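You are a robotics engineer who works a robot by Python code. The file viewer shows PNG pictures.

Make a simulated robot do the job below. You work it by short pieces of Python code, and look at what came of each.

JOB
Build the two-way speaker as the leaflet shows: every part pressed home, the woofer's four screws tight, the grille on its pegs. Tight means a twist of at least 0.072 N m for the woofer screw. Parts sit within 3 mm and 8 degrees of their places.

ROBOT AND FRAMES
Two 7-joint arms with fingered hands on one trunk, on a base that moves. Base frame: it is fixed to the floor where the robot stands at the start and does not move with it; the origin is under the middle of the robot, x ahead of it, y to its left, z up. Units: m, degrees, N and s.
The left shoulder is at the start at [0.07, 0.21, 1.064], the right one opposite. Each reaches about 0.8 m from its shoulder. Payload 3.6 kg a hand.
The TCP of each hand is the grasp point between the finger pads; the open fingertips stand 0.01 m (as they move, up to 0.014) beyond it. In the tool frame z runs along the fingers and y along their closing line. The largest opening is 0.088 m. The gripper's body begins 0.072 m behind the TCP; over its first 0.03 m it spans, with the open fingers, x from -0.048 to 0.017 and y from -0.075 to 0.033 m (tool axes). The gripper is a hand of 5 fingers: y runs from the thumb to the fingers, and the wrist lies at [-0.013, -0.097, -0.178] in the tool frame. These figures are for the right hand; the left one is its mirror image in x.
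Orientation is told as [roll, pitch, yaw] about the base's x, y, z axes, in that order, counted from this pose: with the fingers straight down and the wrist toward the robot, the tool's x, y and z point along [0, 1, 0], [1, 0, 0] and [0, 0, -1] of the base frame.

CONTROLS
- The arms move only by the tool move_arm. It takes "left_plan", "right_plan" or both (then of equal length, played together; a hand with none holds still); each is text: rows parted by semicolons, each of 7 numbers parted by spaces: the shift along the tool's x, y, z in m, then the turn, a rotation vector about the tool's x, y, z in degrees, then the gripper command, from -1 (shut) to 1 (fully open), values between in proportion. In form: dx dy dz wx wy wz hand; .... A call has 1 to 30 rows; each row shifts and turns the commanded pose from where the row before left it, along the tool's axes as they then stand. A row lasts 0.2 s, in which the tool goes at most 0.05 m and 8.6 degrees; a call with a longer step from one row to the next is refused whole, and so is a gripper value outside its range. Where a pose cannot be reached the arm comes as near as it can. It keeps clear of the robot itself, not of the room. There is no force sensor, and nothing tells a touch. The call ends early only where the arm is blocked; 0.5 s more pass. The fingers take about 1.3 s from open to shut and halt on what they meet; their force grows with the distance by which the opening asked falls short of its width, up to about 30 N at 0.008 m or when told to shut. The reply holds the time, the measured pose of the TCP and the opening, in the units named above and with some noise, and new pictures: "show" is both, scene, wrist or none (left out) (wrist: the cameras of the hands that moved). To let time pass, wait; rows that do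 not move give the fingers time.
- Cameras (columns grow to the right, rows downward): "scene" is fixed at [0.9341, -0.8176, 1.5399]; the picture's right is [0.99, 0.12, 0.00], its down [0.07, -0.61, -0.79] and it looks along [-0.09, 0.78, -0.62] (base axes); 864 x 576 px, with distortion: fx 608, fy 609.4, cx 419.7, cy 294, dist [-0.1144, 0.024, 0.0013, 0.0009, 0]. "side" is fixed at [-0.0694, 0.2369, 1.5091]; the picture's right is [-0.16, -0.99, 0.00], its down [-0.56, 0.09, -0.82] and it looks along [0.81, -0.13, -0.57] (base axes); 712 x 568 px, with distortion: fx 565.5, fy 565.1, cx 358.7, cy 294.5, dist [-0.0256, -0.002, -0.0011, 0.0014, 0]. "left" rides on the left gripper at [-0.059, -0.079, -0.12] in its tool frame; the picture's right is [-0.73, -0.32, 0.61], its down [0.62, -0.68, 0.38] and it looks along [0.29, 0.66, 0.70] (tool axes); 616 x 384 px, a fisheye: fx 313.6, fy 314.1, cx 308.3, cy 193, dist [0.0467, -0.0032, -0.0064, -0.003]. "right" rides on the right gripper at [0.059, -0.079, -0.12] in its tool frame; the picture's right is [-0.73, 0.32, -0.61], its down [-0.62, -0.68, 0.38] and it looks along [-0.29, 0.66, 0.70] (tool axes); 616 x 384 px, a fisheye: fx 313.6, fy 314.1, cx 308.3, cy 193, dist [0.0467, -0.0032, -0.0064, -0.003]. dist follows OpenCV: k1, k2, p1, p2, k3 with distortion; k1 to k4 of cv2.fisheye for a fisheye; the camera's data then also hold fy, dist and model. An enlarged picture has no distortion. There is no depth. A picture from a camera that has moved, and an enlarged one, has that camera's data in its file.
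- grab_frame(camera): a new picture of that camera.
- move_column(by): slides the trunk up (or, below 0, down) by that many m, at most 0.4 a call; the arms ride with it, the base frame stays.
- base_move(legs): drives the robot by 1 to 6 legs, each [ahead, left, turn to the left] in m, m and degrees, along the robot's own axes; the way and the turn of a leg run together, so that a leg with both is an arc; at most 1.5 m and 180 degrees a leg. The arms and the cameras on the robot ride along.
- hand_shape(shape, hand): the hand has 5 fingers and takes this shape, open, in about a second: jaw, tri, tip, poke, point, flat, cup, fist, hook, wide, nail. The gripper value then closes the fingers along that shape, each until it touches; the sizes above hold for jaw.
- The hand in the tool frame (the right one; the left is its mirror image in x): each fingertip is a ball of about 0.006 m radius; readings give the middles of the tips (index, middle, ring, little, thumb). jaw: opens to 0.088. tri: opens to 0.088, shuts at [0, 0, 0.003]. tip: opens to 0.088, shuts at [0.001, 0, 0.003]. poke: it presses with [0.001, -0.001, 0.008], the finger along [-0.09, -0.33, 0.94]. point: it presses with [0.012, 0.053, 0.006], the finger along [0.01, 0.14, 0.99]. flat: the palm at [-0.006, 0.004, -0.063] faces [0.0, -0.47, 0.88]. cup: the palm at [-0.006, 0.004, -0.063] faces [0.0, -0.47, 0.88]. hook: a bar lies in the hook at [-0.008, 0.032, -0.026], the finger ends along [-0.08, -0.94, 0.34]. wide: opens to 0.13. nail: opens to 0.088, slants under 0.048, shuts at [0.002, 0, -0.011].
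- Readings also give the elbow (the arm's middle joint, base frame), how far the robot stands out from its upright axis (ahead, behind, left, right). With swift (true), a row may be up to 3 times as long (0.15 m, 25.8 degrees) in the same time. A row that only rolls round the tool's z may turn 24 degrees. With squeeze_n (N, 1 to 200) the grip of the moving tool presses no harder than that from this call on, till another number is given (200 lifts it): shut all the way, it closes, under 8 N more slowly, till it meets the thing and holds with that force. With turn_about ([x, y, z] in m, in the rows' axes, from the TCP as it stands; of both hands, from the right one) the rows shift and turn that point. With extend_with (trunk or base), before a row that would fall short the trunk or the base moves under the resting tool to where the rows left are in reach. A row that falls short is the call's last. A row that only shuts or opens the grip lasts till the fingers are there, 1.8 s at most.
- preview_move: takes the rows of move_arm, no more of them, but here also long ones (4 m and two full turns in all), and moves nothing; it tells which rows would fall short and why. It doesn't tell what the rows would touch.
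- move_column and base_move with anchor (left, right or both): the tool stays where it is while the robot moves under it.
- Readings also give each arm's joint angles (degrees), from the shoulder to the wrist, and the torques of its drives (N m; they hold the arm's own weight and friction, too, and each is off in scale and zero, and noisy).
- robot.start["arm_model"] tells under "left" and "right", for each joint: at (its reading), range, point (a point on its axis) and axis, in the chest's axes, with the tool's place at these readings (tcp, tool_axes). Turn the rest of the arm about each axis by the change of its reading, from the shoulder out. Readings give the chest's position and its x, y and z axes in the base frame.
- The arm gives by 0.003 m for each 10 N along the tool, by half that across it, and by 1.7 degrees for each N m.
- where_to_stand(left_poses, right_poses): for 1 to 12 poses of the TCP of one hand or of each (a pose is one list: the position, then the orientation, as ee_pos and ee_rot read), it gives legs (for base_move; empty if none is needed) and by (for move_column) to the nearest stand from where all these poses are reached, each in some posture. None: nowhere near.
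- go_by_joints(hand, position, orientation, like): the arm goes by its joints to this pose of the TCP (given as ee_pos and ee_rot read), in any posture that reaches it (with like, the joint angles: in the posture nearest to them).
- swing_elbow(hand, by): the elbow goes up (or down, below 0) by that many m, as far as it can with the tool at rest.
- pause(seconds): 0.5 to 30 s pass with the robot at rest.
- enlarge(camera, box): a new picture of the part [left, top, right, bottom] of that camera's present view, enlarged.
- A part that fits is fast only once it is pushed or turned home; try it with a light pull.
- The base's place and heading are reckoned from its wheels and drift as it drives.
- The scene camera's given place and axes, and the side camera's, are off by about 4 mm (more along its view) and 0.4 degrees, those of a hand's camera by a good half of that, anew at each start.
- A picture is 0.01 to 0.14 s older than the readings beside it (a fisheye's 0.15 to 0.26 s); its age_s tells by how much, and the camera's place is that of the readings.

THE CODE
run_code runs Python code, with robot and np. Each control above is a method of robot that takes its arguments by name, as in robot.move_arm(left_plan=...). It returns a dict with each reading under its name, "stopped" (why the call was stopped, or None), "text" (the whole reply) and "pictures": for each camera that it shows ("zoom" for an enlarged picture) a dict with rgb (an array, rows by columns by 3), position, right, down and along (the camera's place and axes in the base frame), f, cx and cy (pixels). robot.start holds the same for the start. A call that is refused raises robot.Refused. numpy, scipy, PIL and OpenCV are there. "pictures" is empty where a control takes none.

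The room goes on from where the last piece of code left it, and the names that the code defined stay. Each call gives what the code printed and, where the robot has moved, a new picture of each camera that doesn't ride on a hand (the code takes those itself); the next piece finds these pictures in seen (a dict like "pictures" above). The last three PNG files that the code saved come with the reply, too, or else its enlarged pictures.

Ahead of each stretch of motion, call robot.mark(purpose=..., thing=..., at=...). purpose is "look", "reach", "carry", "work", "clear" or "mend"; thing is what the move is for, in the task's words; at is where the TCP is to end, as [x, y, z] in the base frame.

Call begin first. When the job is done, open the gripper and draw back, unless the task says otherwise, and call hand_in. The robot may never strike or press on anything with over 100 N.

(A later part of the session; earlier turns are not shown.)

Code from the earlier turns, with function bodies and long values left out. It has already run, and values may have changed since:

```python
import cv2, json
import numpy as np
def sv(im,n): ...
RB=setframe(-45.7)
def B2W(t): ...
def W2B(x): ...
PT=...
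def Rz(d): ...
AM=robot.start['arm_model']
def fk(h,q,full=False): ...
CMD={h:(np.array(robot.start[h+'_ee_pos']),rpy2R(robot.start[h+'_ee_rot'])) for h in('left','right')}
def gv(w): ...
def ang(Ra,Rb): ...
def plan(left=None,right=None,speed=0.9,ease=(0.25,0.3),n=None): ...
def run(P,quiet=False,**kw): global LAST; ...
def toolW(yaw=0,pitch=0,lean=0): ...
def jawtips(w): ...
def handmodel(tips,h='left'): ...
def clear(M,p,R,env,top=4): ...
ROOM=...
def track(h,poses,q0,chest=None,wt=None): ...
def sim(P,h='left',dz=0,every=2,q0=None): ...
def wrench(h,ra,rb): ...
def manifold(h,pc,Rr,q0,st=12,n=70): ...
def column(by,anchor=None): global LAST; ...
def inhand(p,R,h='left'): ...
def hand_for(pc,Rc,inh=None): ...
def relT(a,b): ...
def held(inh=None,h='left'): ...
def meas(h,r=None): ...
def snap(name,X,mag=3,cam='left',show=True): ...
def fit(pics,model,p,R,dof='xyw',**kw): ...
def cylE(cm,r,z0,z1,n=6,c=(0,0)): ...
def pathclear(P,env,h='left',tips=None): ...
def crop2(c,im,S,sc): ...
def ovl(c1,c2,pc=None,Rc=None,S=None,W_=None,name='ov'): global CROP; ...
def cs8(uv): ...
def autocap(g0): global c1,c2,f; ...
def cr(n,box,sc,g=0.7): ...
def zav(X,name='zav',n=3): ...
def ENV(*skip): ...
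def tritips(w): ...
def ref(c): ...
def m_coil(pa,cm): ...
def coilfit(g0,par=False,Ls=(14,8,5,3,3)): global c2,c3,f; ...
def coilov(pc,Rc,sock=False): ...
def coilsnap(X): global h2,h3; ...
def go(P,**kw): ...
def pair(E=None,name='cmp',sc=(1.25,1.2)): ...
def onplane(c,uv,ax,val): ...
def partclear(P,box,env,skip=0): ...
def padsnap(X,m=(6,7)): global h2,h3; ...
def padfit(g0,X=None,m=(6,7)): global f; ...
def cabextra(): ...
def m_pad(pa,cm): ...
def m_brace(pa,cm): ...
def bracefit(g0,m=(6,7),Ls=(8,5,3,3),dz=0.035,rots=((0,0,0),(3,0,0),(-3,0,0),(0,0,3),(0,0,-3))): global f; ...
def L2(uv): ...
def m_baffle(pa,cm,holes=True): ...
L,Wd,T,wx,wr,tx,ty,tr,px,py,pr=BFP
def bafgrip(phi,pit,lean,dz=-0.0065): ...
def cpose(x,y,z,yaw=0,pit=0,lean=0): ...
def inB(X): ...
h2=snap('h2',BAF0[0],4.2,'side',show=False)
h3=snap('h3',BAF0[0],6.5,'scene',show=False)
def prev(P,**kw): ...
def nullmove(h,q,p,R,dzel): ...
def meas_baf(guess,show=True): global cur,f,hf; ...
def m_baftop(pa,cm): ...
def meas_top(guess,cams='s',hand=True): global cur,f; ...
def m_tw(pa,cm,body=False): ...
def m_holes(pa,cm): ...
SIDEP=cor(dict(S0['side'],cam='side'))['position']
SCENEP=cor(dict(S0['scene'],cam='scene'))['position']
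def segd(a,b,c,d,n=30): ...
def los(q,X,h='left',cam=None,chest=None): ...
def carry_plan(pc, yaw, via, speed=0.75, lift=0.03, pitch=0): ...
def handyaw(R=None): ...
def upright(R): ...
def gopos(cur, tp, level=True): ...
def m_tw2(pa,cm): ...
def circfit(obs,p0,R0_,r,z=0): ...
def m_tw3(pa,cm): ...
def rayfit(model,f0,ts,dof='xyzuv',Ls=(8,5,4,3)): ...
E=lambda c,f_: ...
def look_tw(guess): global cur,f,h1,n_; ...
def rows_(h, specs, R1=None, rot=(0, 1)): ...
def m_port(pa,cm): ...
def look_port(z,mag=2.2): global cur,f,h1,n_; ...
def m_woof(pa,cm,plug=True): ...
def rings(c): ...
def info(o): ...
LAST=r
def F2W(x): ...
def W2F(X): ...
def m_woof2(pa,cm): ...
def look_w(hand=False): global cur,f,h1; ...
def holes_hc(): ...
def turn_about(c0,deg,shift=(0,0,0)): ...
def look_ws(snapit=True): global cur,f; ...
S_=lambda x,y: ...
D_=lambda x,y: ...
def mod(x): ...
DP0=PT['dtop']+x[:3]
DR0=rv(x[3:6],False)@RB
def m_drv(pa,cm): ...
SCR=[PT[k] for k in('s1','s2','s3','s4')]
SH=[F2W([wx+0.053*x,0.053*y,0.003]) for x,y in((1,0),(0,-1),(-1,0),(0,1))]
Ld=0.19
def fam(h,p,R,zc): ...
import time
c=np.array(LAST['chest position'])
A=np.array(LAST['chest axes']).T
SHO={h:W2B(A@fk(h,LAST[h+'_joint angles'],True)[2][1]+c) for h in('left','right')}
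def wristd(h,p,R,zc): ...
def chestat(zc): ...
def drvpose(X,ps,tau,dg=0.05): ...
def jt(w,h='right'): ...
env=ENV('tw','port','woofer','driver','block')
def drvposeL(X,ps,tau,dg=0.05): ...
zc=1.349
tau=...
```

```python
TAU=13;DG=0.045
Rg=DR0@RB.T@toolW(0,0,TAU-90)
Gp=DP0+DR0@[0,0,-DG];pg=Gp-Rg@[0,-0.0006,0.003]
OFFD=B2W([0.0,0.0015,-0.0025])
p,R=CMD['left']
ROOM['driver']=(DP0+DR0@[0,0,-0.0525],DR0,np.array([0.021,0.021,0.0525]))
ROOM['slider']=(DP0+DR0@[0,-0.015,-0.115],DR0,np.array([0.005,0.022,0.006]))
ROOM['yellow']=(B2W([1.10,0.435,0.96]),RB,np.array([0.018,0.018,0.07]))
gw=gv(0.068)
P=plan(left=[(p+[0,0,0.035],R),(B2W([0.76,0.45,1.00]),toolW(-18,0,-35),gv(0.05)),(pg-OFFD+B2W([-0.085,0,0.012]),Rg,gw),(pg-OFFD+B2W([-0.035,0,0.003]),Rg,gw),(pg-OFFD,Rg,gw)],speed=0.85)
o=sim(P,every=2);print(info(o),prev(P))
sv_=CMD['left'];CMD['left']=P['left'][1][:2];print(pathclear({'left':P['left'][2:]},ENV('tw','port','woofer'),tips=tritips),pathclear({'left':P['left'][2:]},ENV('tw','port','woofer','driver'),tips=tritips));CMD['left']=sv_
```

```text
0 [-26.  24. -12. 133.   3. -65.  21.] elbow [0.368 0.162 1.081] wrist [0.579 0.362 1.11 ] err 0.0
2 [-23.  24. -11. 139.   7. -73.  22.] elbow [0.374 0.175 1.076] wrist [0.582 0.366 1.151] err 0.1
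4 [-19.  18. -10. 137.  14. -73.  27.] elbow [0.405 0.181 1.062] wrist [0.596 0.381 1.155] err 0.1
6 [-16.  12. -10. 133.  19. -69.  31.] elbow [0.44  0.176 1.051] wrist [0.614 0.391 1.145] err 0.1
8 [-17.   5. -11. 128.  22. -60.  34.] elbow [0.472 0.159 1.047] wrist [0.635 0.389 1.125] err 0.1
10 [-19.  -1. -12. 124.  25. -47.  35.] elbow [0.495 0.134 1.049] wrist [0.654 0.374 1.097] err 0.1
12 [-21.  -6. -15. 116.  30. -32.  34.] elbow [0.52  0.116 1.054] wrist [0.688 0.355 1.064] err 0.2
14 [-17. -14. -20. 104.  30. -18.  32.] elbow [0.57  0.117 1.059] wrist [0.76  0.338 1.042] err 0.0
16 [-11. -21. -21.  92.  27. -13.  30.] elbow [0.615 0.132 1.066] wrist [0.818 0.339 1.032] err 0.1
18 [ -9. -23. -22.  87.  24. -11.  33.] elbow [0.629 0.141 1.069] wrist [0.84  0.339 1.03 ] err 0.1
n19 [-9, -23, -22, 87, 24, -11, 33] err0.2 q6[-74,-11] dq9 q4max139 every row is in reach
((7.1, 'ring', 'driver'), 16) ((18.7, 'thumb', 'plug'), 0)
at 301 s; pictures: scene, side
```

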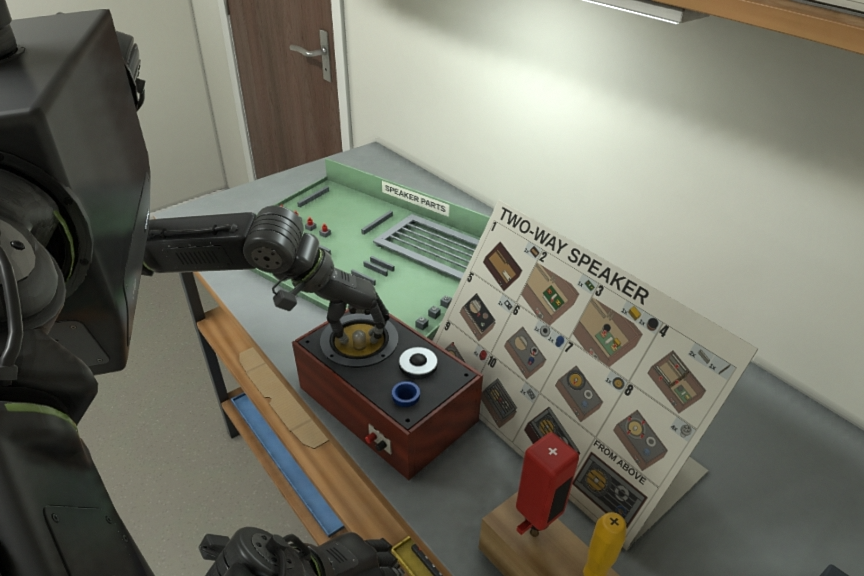

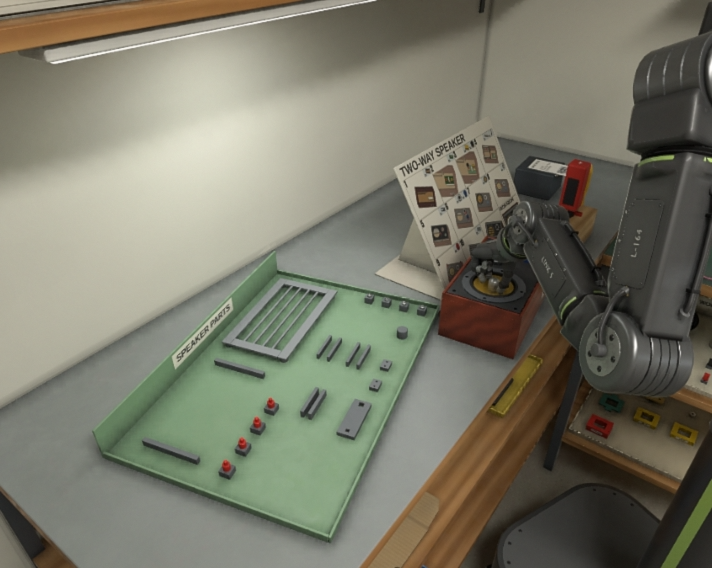

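```python
robot.mark(purpose='reach',thing='electric screwdriver',at=[float(x) for x in pg])
P=plan(left=[(p+[0,0,0.035],R),(B2W([0.76,0.45,1.005]),toolW(-18,0,-35),gv(0.05)),(pg-OFFD+B2W([-0.085,0,0.014]),Rg,gw),(pg-OFFD+B2W([-0.035,0,0.004]),Rg,gw),(pg-OFFD,Rg,gw)],speed=0.7,ease=(0.2,0.4))
r=go(P)
padsnap(DP0-[0,0,0.07],(5,4))
h1=snap('h1',DP0-[0,0,0.07],1.6,'left',show=False)
pair(None,'cmp');sv(cv2.resize(h1['rgb'],None,fx=1.5,fy=1.5),'hc.png')
ph,Rh=meas('left');print(np.round(((ph+np.array(LAST['left_fingertips'])@Rh.T)-DP0)@DR0*1000,1))
```

```text
left B [1.0182 0.4368 1.0019] err mm [ 0.7  2.7 -2.5] rot err [ 0.05 -0.08  0.04] w 0.0652 q [9.1, 0.7, -51.8, 86.1, -56.0, -24.6, 147.0] elbow [0.56 0.26 1.05]
t 306.7 chest z 1.3504 stopped None
[[  1.8  41.  -38.5]
 [ -0.5  41.6 -51.9]
 [-53.   -4.5 -54.2]
 [-59.7  -4.9 -62.8]
 [ -0.8 -38.5 -45.9]]
at 307 s; pictures: scene, side, cmp.png, hc.png
```

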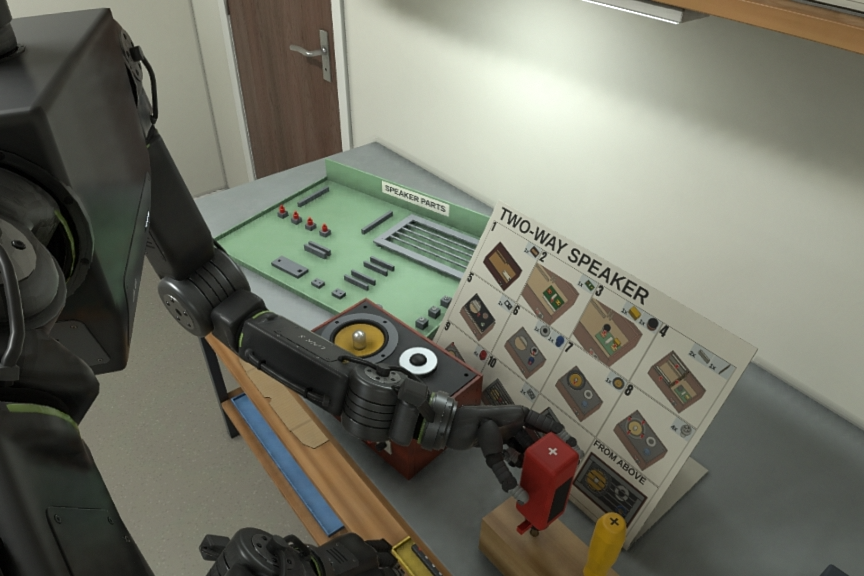

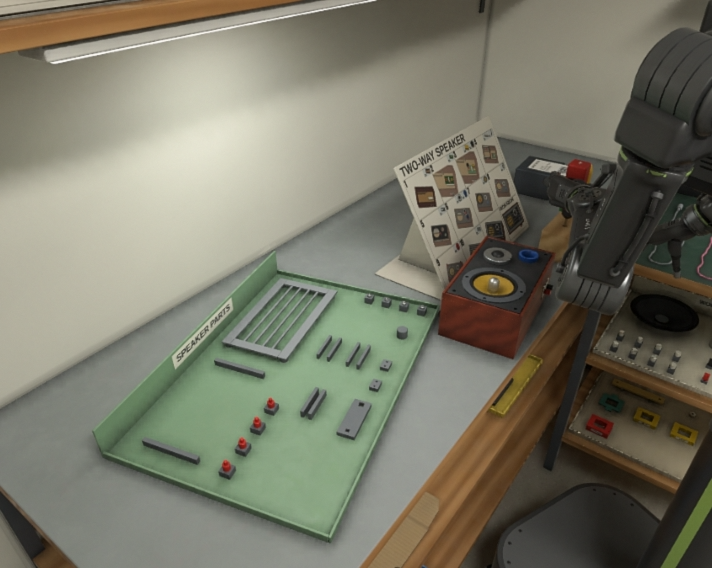

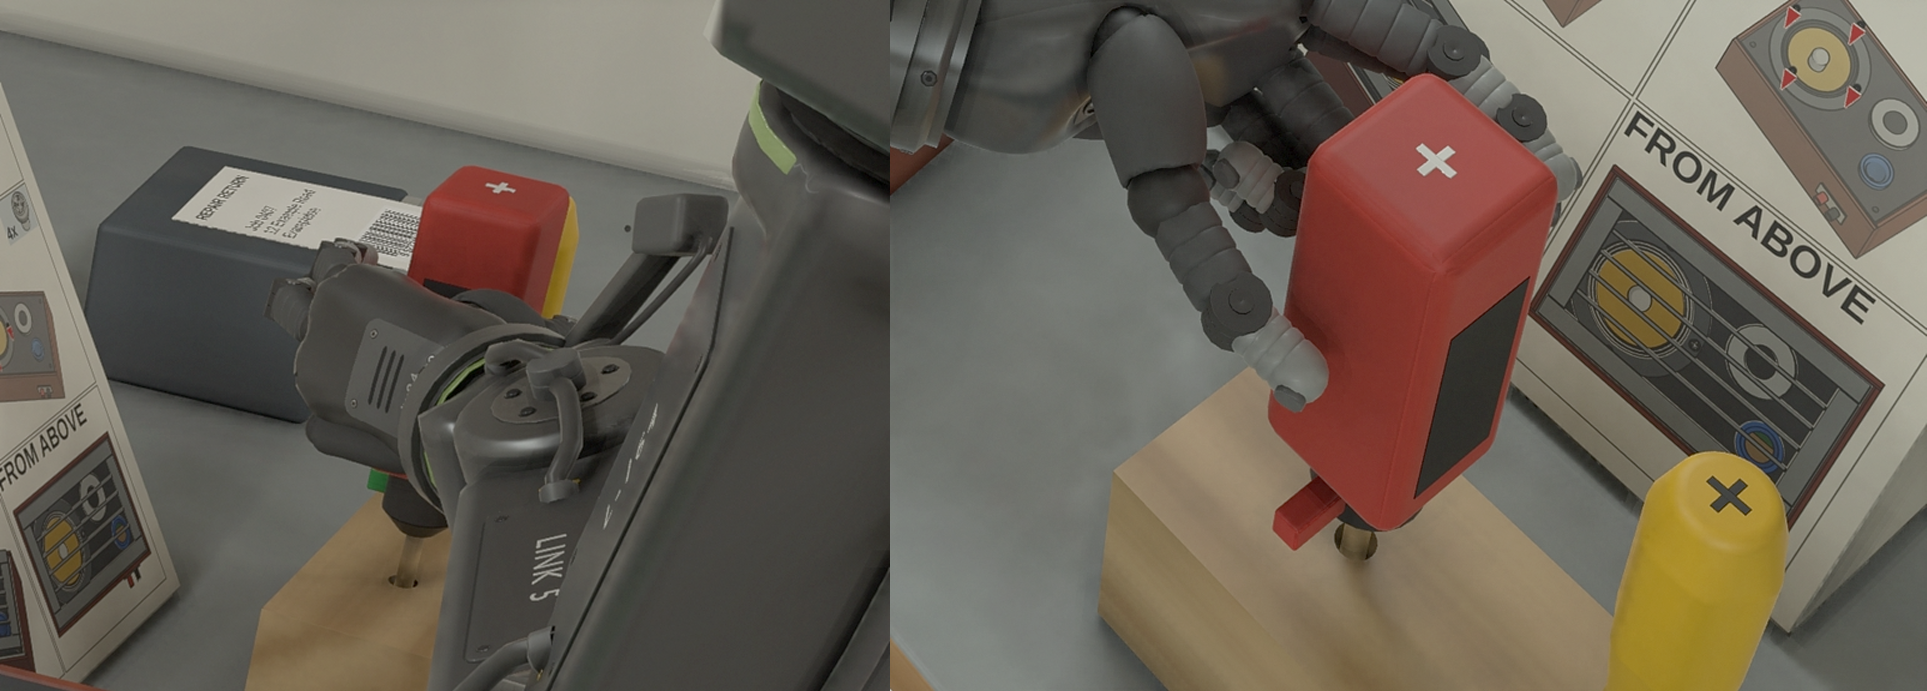

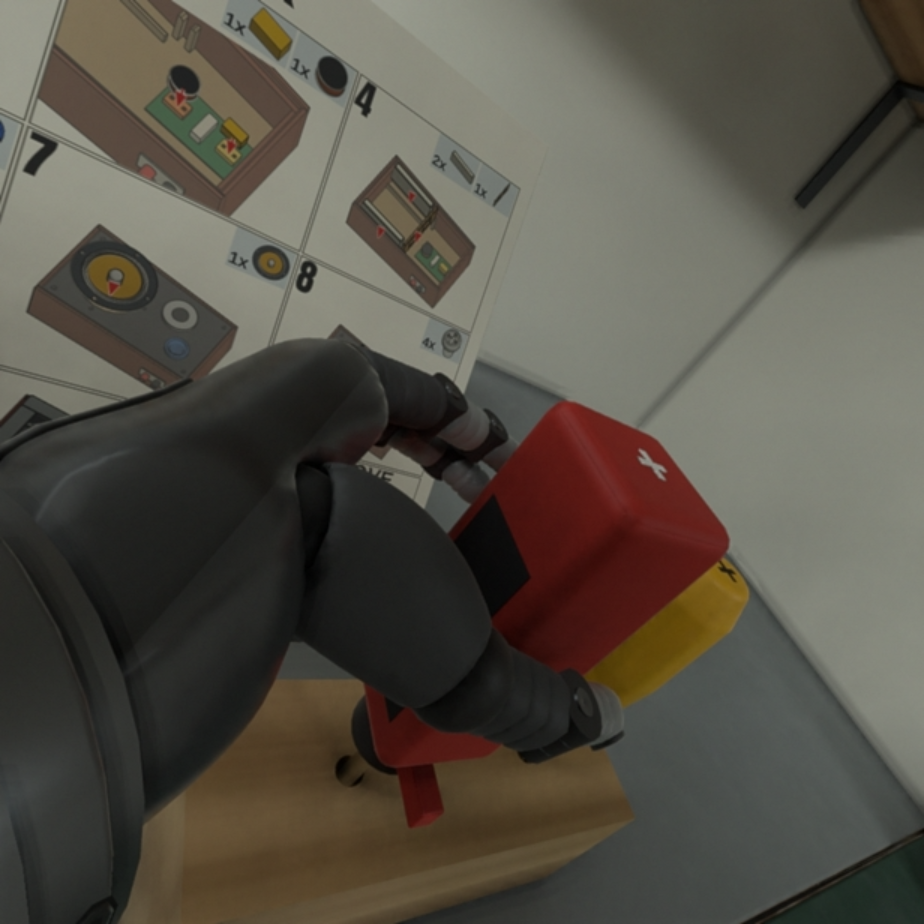

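```python
p,R=CMD['left'];p2=p+B2W([0,-0.0017,0])
r=run({'left':[(p2,R,gv(0.056)),(p2,R,gv(0.047)),(p2,R,-1.0),(p2,R,-1.0)]},squeeze_n=25)
ph,Rh=meas('left');print(np.round(((ph+np.array(LAST['left_fingertips'])@Rh.T)-DP0)@DR0*1000,1))
padsnap(DP0-[0,0,0.07],(5,4))
h1=snap('h1',DP0-[0,0,0.07],1.6,'left',show=False)
f=fit([h3,h1],m_drv,DP0,DR0,'xyzuvw',Ls=(8,5,3,3),name='fit')
print(relT(f,(DP0,DR0))[0],ang(f[1],DR0))
INH=inhand(*f[:2])
```

```text
left B [1.0185 0.4361 1.0017] err mm [ 0.9  3.7 -2.7] rot err [ 0.09 -0.04  0.07] w 0.0327 q [9.0, 0.7, -52.0, 86.3, -55.8, -24.8, 146.8] elbow [0.56 0.26 1.05]
t 308.9 chest z 1.3504 stopped None
[[  2.2  25.9 -39.1]
 [ -0.9  25.6 -52.7]
 [-56.5  -5.2 -53.3]
 [-63.7  -6.1 -61.2]
 [  0.  -22.8 -44.6]]
B [1.0199 0.4384 1.0447] rot [-0.51  0.15  0.4 ] par [] n [66, 29] med|r| 0.59 in 0.64 sd [0.19 0.22 0.25 4.97 3.89 4.81]
[-0.0004  0.0038 -0.0016] 1.4646840483660284
at 309 s; pictures: scene, side, fit.png
```

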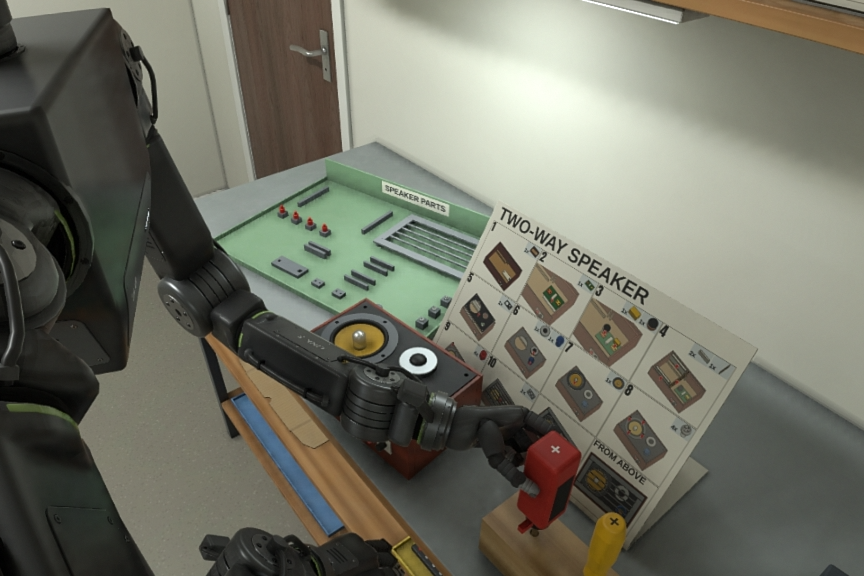

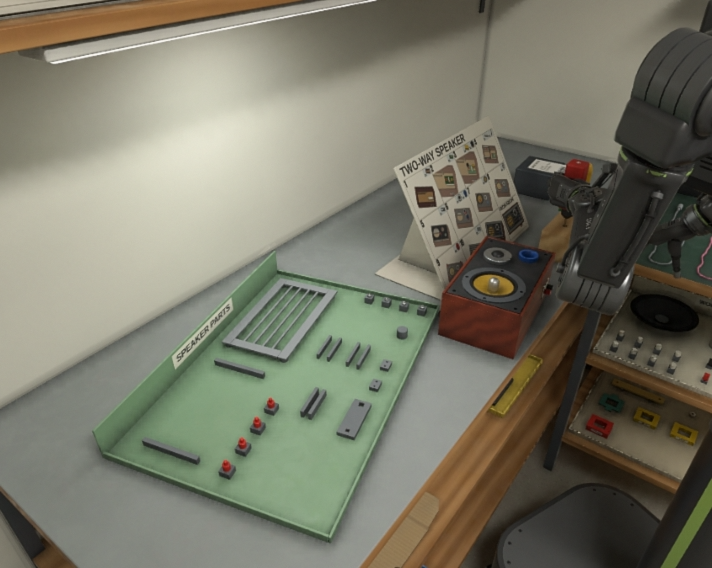

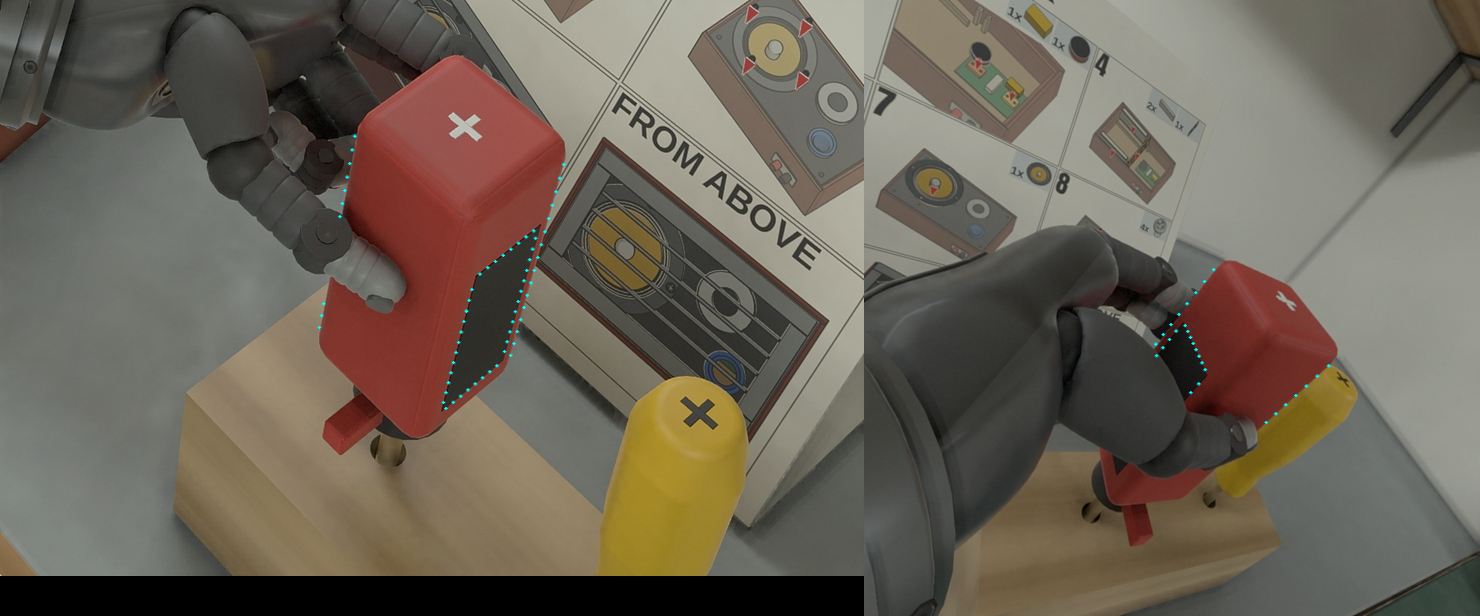

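```python
robot.mark(purpose='carry',thing='electric screwdriver to the first screw',at=[float(x) for x in SCR[0]+[0,0,0.145]])
DRVHOME=(CMD['left'][0].copy(),CMD['left'][1].copy(),meas('left'))
r0=LAST;r=column(0.04);print(wrench('left',r0,LAST))
X=PT['dhole']+[0,0,0.02]
padsnap(X,(10,7))
h1=snap('h1',X,4,'left',show=False)
pair(None,'cmp');sv(cv2.resize(h1['rgb'],None,fx=1.2,fy=1.2),'hc.png')
```

```text
left B [1.0192 0.4354 1.0412] err mm [ 1.7  3.  -3.2] rot err [-0.    0.08  0.06] w 0.0317 q [9.3, 1.0, -52.6, 86.6, -55.5, -25.4, 147.0] elbow [0.56 0.26 1.09]
right B [0.941  0.2224 0.9284] err mm [ 1.   2.4 -1.6] rot err [-0.1   0.3  -0.21] w 0.0875 q [49.2, 64.2, -122.5, 130.6, -22.1, -48.6, 86.7] elbow [1.19 0.04 1.28]
t 310.0 chest z 1.3906 stopped None
(array([-1.5422,  0.2707,  6.7749]), array([-0.3837,  0.9096, -0.357 ]))
at 310 s; pictures: scene, side, cmp.png, hc.png
```

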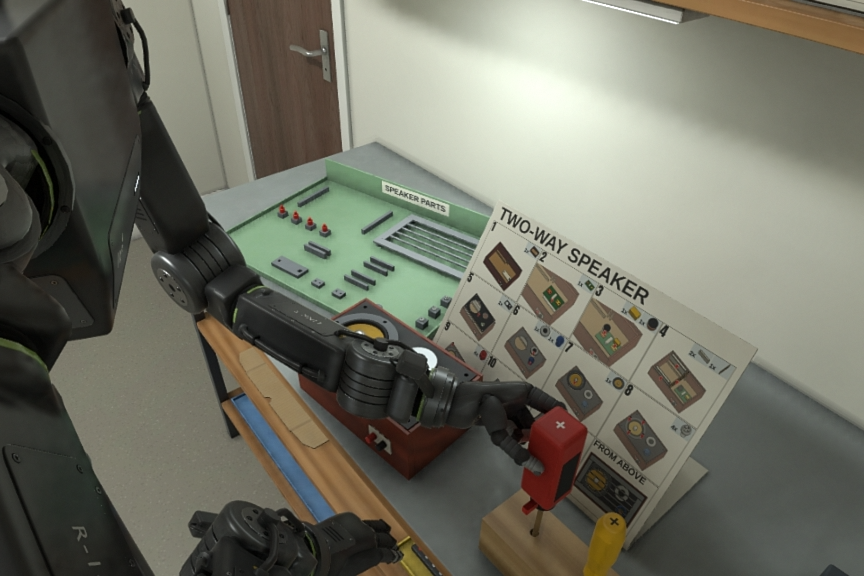

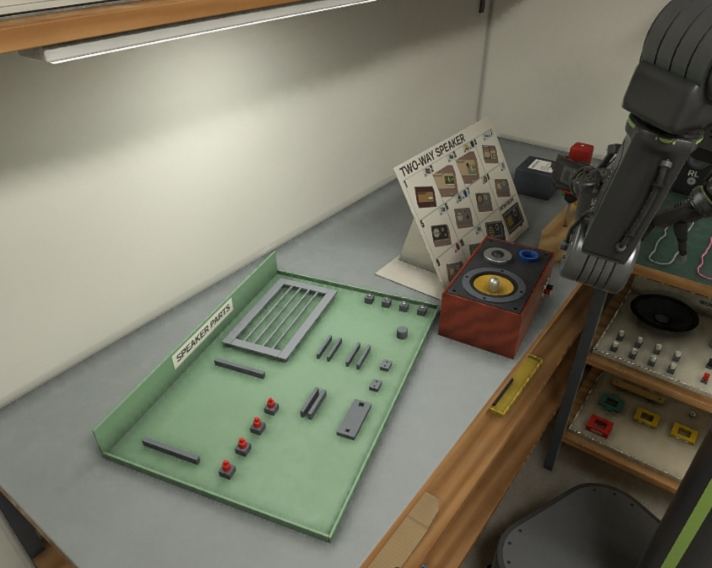

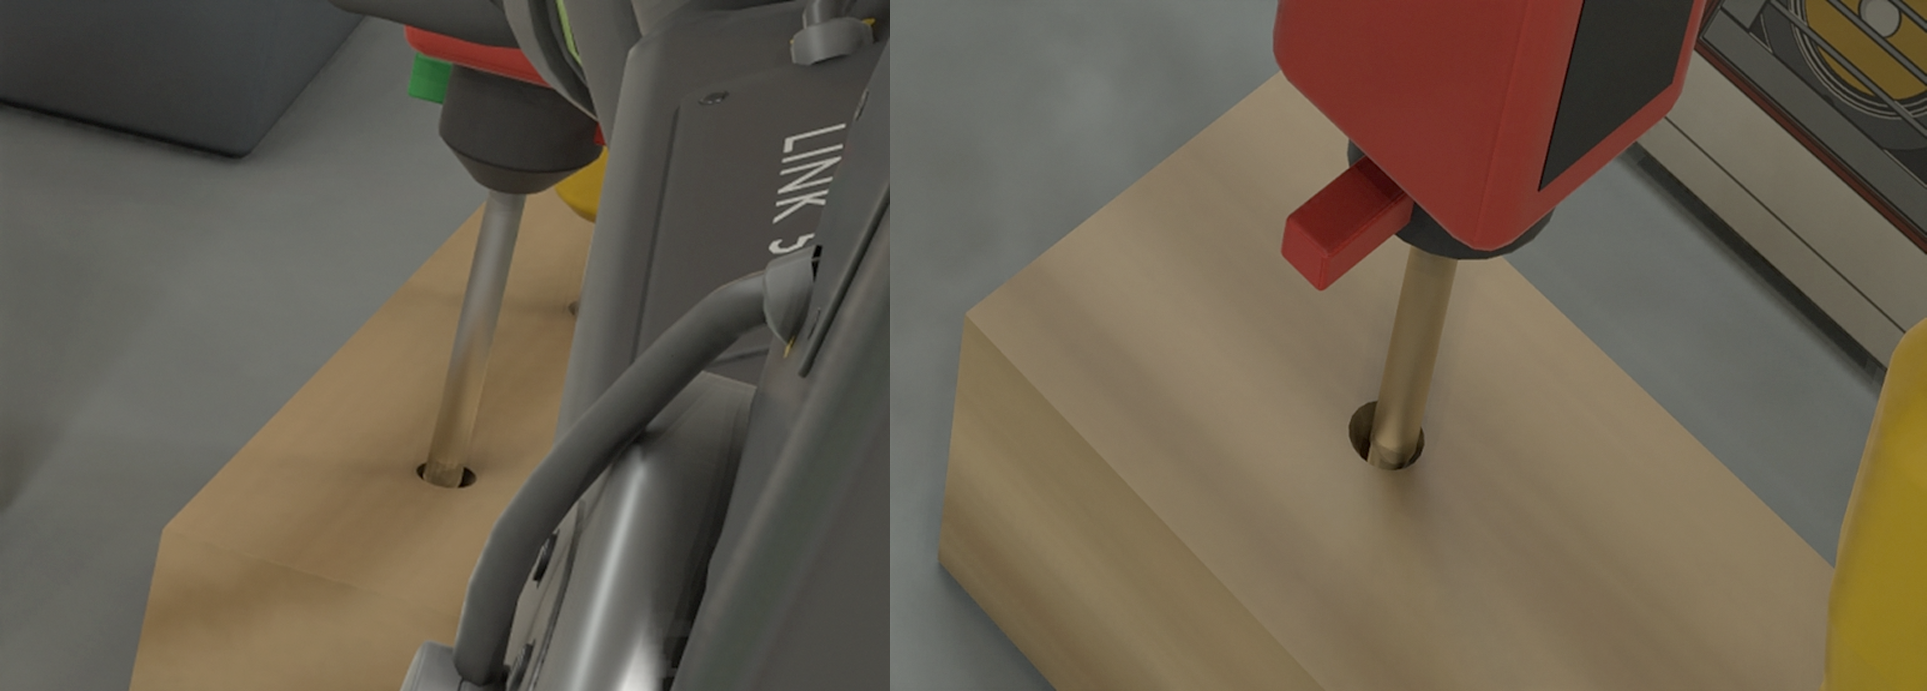

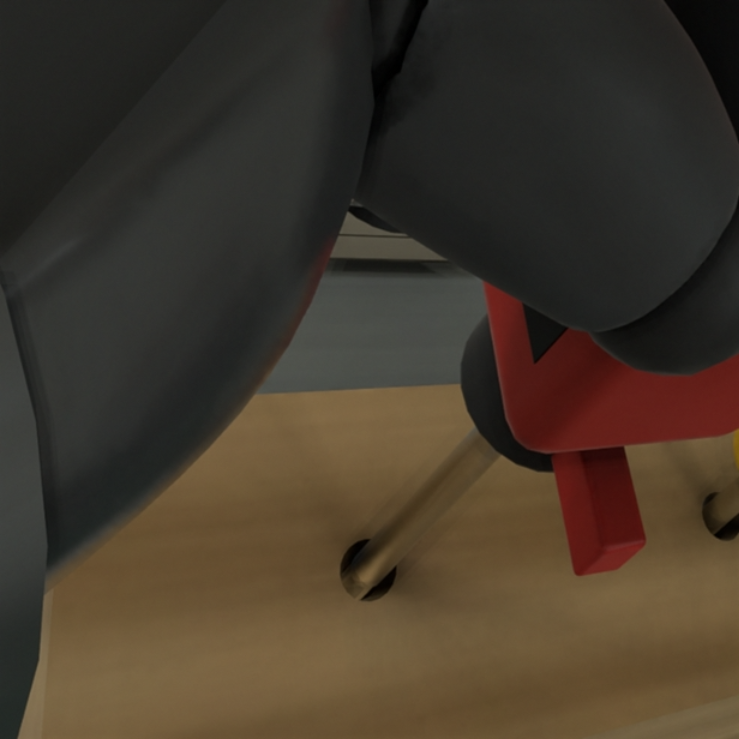

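```python
ph,Rh=held()
padsnap(ph-[0,0,0.10],(4.2,3.3));h1=snap('h1',ph-[0,0,0.09],1.7,'left',show=False)
def m_drv2(pa,cm): return np.vstack([m_drv([],cm),cylE(cm,0.003,-0.192,-0.145,14)])
f=fit([h2,h3],m_drv2,ph,Rh,'xyzuvw',Ls=(10,6,4,3),name='fit');print(W2B(f[0]-ph),ang(f[1],Rh))
INH=inhand(*f[:2]);Ld=0.204
def drv_hand(tip,ps):
    # hand pose that stands the driver upright with its tip there, turned by ps about the vertical
    Rc=RB@Rz(ps);return hand_for(np.array(tip)+[0,0,Ld],Rc)
p,R=CMD['left']
for ps in(10,20,30):
    pe,Re=drv_hand(SCR[0]+[0,0,0.014],ps);pe=pe-OFFD
    wps=[(p+[0,0,0.03],R),drv_hand(B2W([0.95,0.44,0.955]),3),drv_hand(B2W([0.72,0.475,0.965]),ps*0.7),drv_hand(B2W([0.612,0.555,0.94]),ps),(pe+[0,0,0.04],Re),(pe,Re)]
    P=plan(left=wps,speed=0.7);o=track('left',P['left'],LAST['left_joint angles'])
    env=ENV('tw','port','woofer','driver','slider')
    print(ps,info(o),np.round(W2B(o[-1][1]),2),los(o[-1][0],SCR[0]),prev(P)[:40],partclear(P,([0,0,-0.17],[0.003,0.003,0.034]),env,skip=2),partclear(P,([0,0,-0.065],[0.021,0.035,0.065]),env),pathclear(P,env,tips=np.array(LAST['left_fingertips'])))
```

```text
B [1.0194 0.4383 1.0829] rot [-0.16 -0.23  0.17] par [] n [24, 94] med|r| 0.31 in 0.80 sd [0.15 0.26 0.41 1.81 1.17 5.02]
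[-0.0014  0.0006 -0.0013] 0.705864822922201
10 n21 [-26, 29, 6, 102, -53, 19, 160] err0.2 q6[-41,19] dq9 q4max135 [0.34 0.18 1.14] 19 every row is in reach [(22.0, 'block', 2), (29.2, 'tweeter', 12)] [(21.2, 'backrim', 20), (22.6, 'backrim', 20)] ((57.4, 'middle', 'yellow'), 0)
20 n21 [-28, 22, 6, 106, -62, 9, 165] err0.2 q6[-42,9] dq8 q4max137 [0.37 0.15 1.13] 47 every row is in reach [(22.0, 'block', 2), (29.2, 'tweeter', 12)] [(19.1, 'backrim', 20), (20.6, 'backrim', 20)] ((57.4, 'middle', 'yellow'), 0)
30 n21 [-29, 19, 3, 109, -71, -4, 172] err0.2 q6[-44,-4] dq9 q4max137 [0.38 0.14 1.12] 65 every row is in reach [(21.9, 'block', 2), (29.2, 'tweeter', 12)] [(17.9, 'backrim', 20), (19.5, 'backrim', 20)] ((57.4, 'middle', 'yellow'), 0)
at 310 s; pictures: scene, side, fit.png
```

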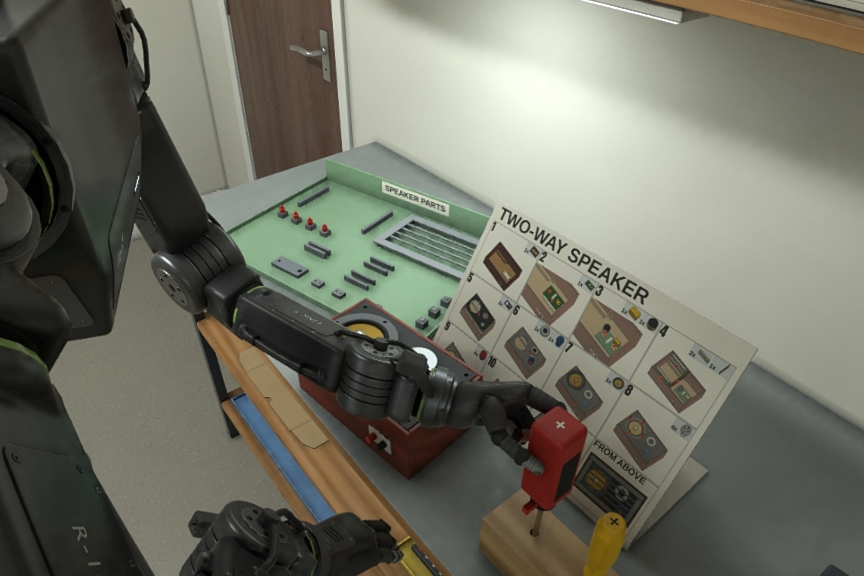

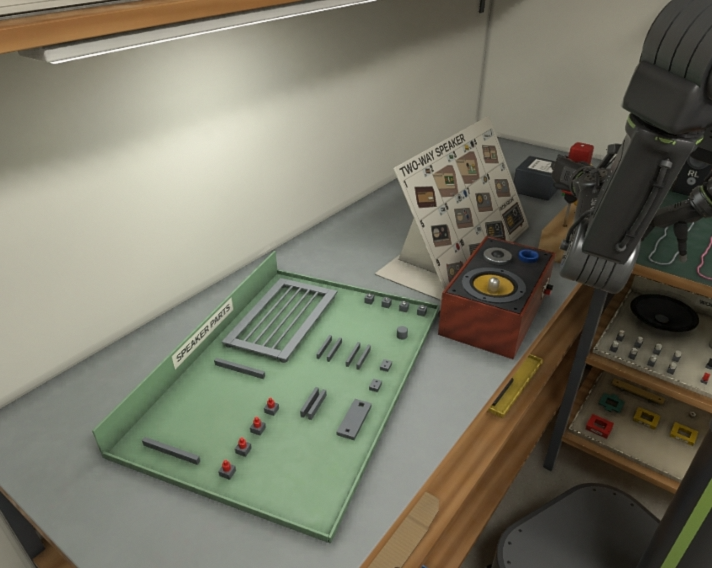

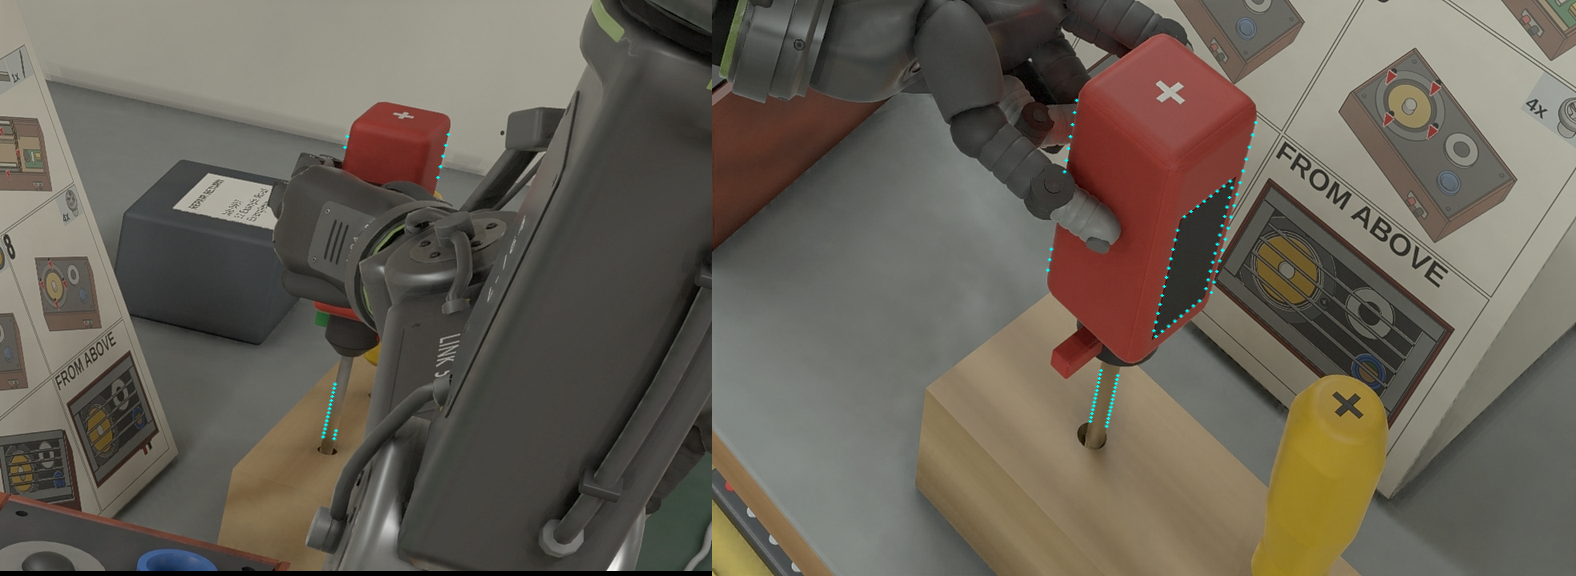

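```python
def hop(X0,X1,ps0,ps1,up=0.952):
    a=np.array(X0);b=np.array(X1)
    return [drv_hand(np.r_[a[:2],max(a[2]+0.02,up-0.02)],ps0),drv_hand(np.r_[(a[:2]+b[:2])/2,up],(ps0+ps1)/2),drv_hand(np.r_[b[:2],max(b[2]+0.015,up-0.02)],ps1),drv_hand(b,ps1)]
sv_=CMD['left']
for pss,psh in((15,15),(20,20),(15,25),(25,10)):
    CMD['left']=sv_;pe,Re=drv_hand(SCR[0]+[0,0,0.0],pss)
    wps=[(p+[0,0,0.03],R),drv_hand(B2W([0.95,0.44,0.955]),3),drv_hand(B2W([0.72,0.475,0.965]),pss*0.7),drv_hand(B2W([0.612,0.555,0.94]),pss),(pe+[0,0,0.04],Re),(pe,Re)]
    P=plan(left=wps,speed=0.7);q=track('left',P['left'],LAST['left_joint angles'])[-1][0];CMD['left']=(pe,Re);X=SCR[0];pp=pss
    print(pss,psh,np.round(q))
    for X1,ps1 in((SH[0],psh),(SCR[1],pss),(SH[2],psh),(SCR[2],pss),(SH[1],psh),(SCR[3],pss),(SH[3],psh)):
        P=plan(left=hop(X,X1,pp,ps1),speed=0.7);o=track('left',P['left'],q);q=o[-1][0];CMD['left']=P['left'][-1][:2];X=X1;pp=ps1
        print('   ',info(o),np.round(W2B(o[-1][1]),2),los(q,X1))
CMD['left']=sv_
```

```text
15 15 [-26.  22.   7. 100. -57.  18. 159.]
    n10 [-36, 36, -18, 131, -62, -21, 162] err0.2 q6[-25,15] dq9 q4max135 [0.31 0.16 1.17] 58
    n11 [-20, 26, 6, 94, -52, 18, 158] err0.2 q6[-25,18] dq8 q4max135 [0.36 0.2  1.12] 16
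    n10 [-55, 17, 14, 131, -58, 13, 158] err0.2 q6[-4,16] dq9 q4max134 [0.34 0.04 1.2 ] 47
    n12 [-14, 30, 4, 87, -49, 20, 157] err0.2 q6[-3,20] dq8 q4max135 [0.36 0.24 1.13] 11
    n14 [-58, 9, 2, 135, -68, 10, 154] err0.2 q6[-10,18] dq9 q4max139 [0.38 0.01 1.2 ] 56
    n15 [-6, 32, 2, 79, -46, 22, 156] err0.2 q6[-11,22] dq10 q4max139 [0.37 0.27 1.13] 7
    n11 [-40, 36, -2, 127, -56, -8, 164] err0.2 q6[-13,21] dq8 q4max130 [0.3  0.15 1.18] 47
20 20 [-26.  18.   8. 102. -62.  14. 162.]
    n10 [-36, 33, -21, 132, -65, -27, 162] err0.2 q6[-30,11] dq11 q4max136 [0.32 0.15 1.16] 64
    n11 [-21, 23, 7, 97, -57, 13, 160] err0.2 q6[-30,13] dq9 q4max136 [0.38 0.19 1.12] 32
    n10 [-55, 12, 13, 132, -64, 11, 161] err0.2 q6[-12,11] dq11 q4max136 [0.36 0.02 1.2 ] 54
    n12 [-15, 26, 5, 90, -53, 14, 159] err0.2 q6[-11,14] dq10 q4max136 [0.37 0.22 1.12] 26
    n14 [-58, -2, 4, 135, -76, 14, 157] err0.2 q6[-17,14] dq14 q4max139 [ 0.43 -0.02  1.21] 62
    n15 [-8, 29, 3, 82, -49, 17, 157] err0.2 q6[-18,17] dq14 q4max140 [0.37 0.26 1.12] 20
    n11 [-40, 35, -5, 129, -59, -15, 166] err0.2 q6[-20,15] dq8 q4max131 [0.3  0.14 1.18] 57
15 25 [-26.  22.   7. 100. -57.  18. 159.]
    n10 [-36, 29, -22, 132, -68, -31, 161] err0.2 q6[-33,15] dq10 q4max136 [0.33 0.13 1.16] 70
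    n11 [-20, 26, 6, 94, -52, 18, 158] err0.2 q6[-34,18] dq9 q4max136 [0.36 0.2  1.12] 16
    n10 [-56, 8, 12, 133, -67, 8, 161] err0.1 q6[-11,16] dq12 q4max137 [0.38 0.01 1.2 ] 60
    n12 [-14, 30, 4, 87, -49, 20, 157] err0.2 q6[-11,20] dq11 q4max137 [0.36 0.24 1.13] 11
    n14 [-59, -10, 4, 135, -77, 15, 154] err0.4 q6[-19,18] dq18 q4max140 [ 0.47 -0.04  1.21] 68
    n15 [-6, 32, 1, 79, -45, 22, 156] err0.4 q6[-18,22] dq20 q4max140 [0.37 0.27 1.13] 7
    n11 [-40, 33, -7, 130, -61, -21, 166] err0.2 q6[-25,21] dq9 q4max133 [0.31 0.14 1.18] 63
25 10 [-27.  14.   9. 104. -68.  10. 165.]
    n10 [-36, 39, -17, 130, -61, -16, 164] err0.1 q6[-23,6] dq11 q4max134 [0.3  0.17 1.18] 46
    n11 [-22, 19, 8, 99, -64, 9, 165] err0.1 q6[-22,9] dq10 q4max135 [0.39 0.17 1.11] 44
    n10 [-54, 20, 15, 129, -58, 18, 161] err0.2 q6[-17,18] dq10 q4max133 [0.33 0.05 1.2 ] 34
    n12 [-16, 23, 6, 92, -58, 9, 162] err0.2 q6[-14,17] dq9 q4max133 [0.38 0.21 1.11] 41
    n14 [-57, 14, 4, 134, -68, 12, 158] err0.2 q6[-16,12] dq9 q4max138 [0.36 0.02 1.2 ] 49
    n15 [-10, 26, 5, 85, -54, 11, 160] err0.2 q6[-14,11] dq9 q4max139 [0.38 0.24 1.12] 35
    n11 [-40, 38, 0, 125, -55, -1, 166] err0.1 q6[-12,9] dq10 q4max128 [0.29 0.16 1.19] 33
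at 310 s; pictures: none, as the robot has not moved
```

```python
PS=15.3
pe,Re=drv_hand(SCR[0]+[0,0,0.012],PS);pe=pe-OFFD
wps=[(p+[0,0,0.03],R),drv_hand(B2W([0.95,0.44,0.955]),3),drv_hand(B2W([0.72,0.475,0.965]),PS*0.7),drv_hand(B2W([0.612,0.558,0.942]),PS),(pe+[0,0,0.04],Re),(pe,Re)]
P=plan(left=wps,speed=0.62,ease=(0.25,0.35));r=go(P)
ph,Rh=held();tip=ph-Rh[:,2]*Ld;print(W2B(tip),W2B(SCR[0]))
padsnap(SCR[0]+[0,0,0.014],(14,16));h1=snap('h1',SCR[0]+[0,0,0.014],7,'left',show=False)
pair(None,'cmp');sv(cv2.resize(h1['rgb'],None,fx=1.3,fy=1.3),'hc.png')
```

```text
left B [0.6003 0.5687 1.0179] err mm [-0.9  2.9 -0.4] rot err [ 0.13 -0.07  0.22] w 0.0313 q [-27.3, 30.1, 1.8, 103.4, -32.4, 9.8, 140.3] elbow [0.34 0.18 1.14]
t 315.2 chest z 1.3917 stopped None
[0.6    0.5719 0.8556] [0.6007 0.5701 0.8415]
at 315 s; pictures: scene, side, cmp.png, hc.png
```

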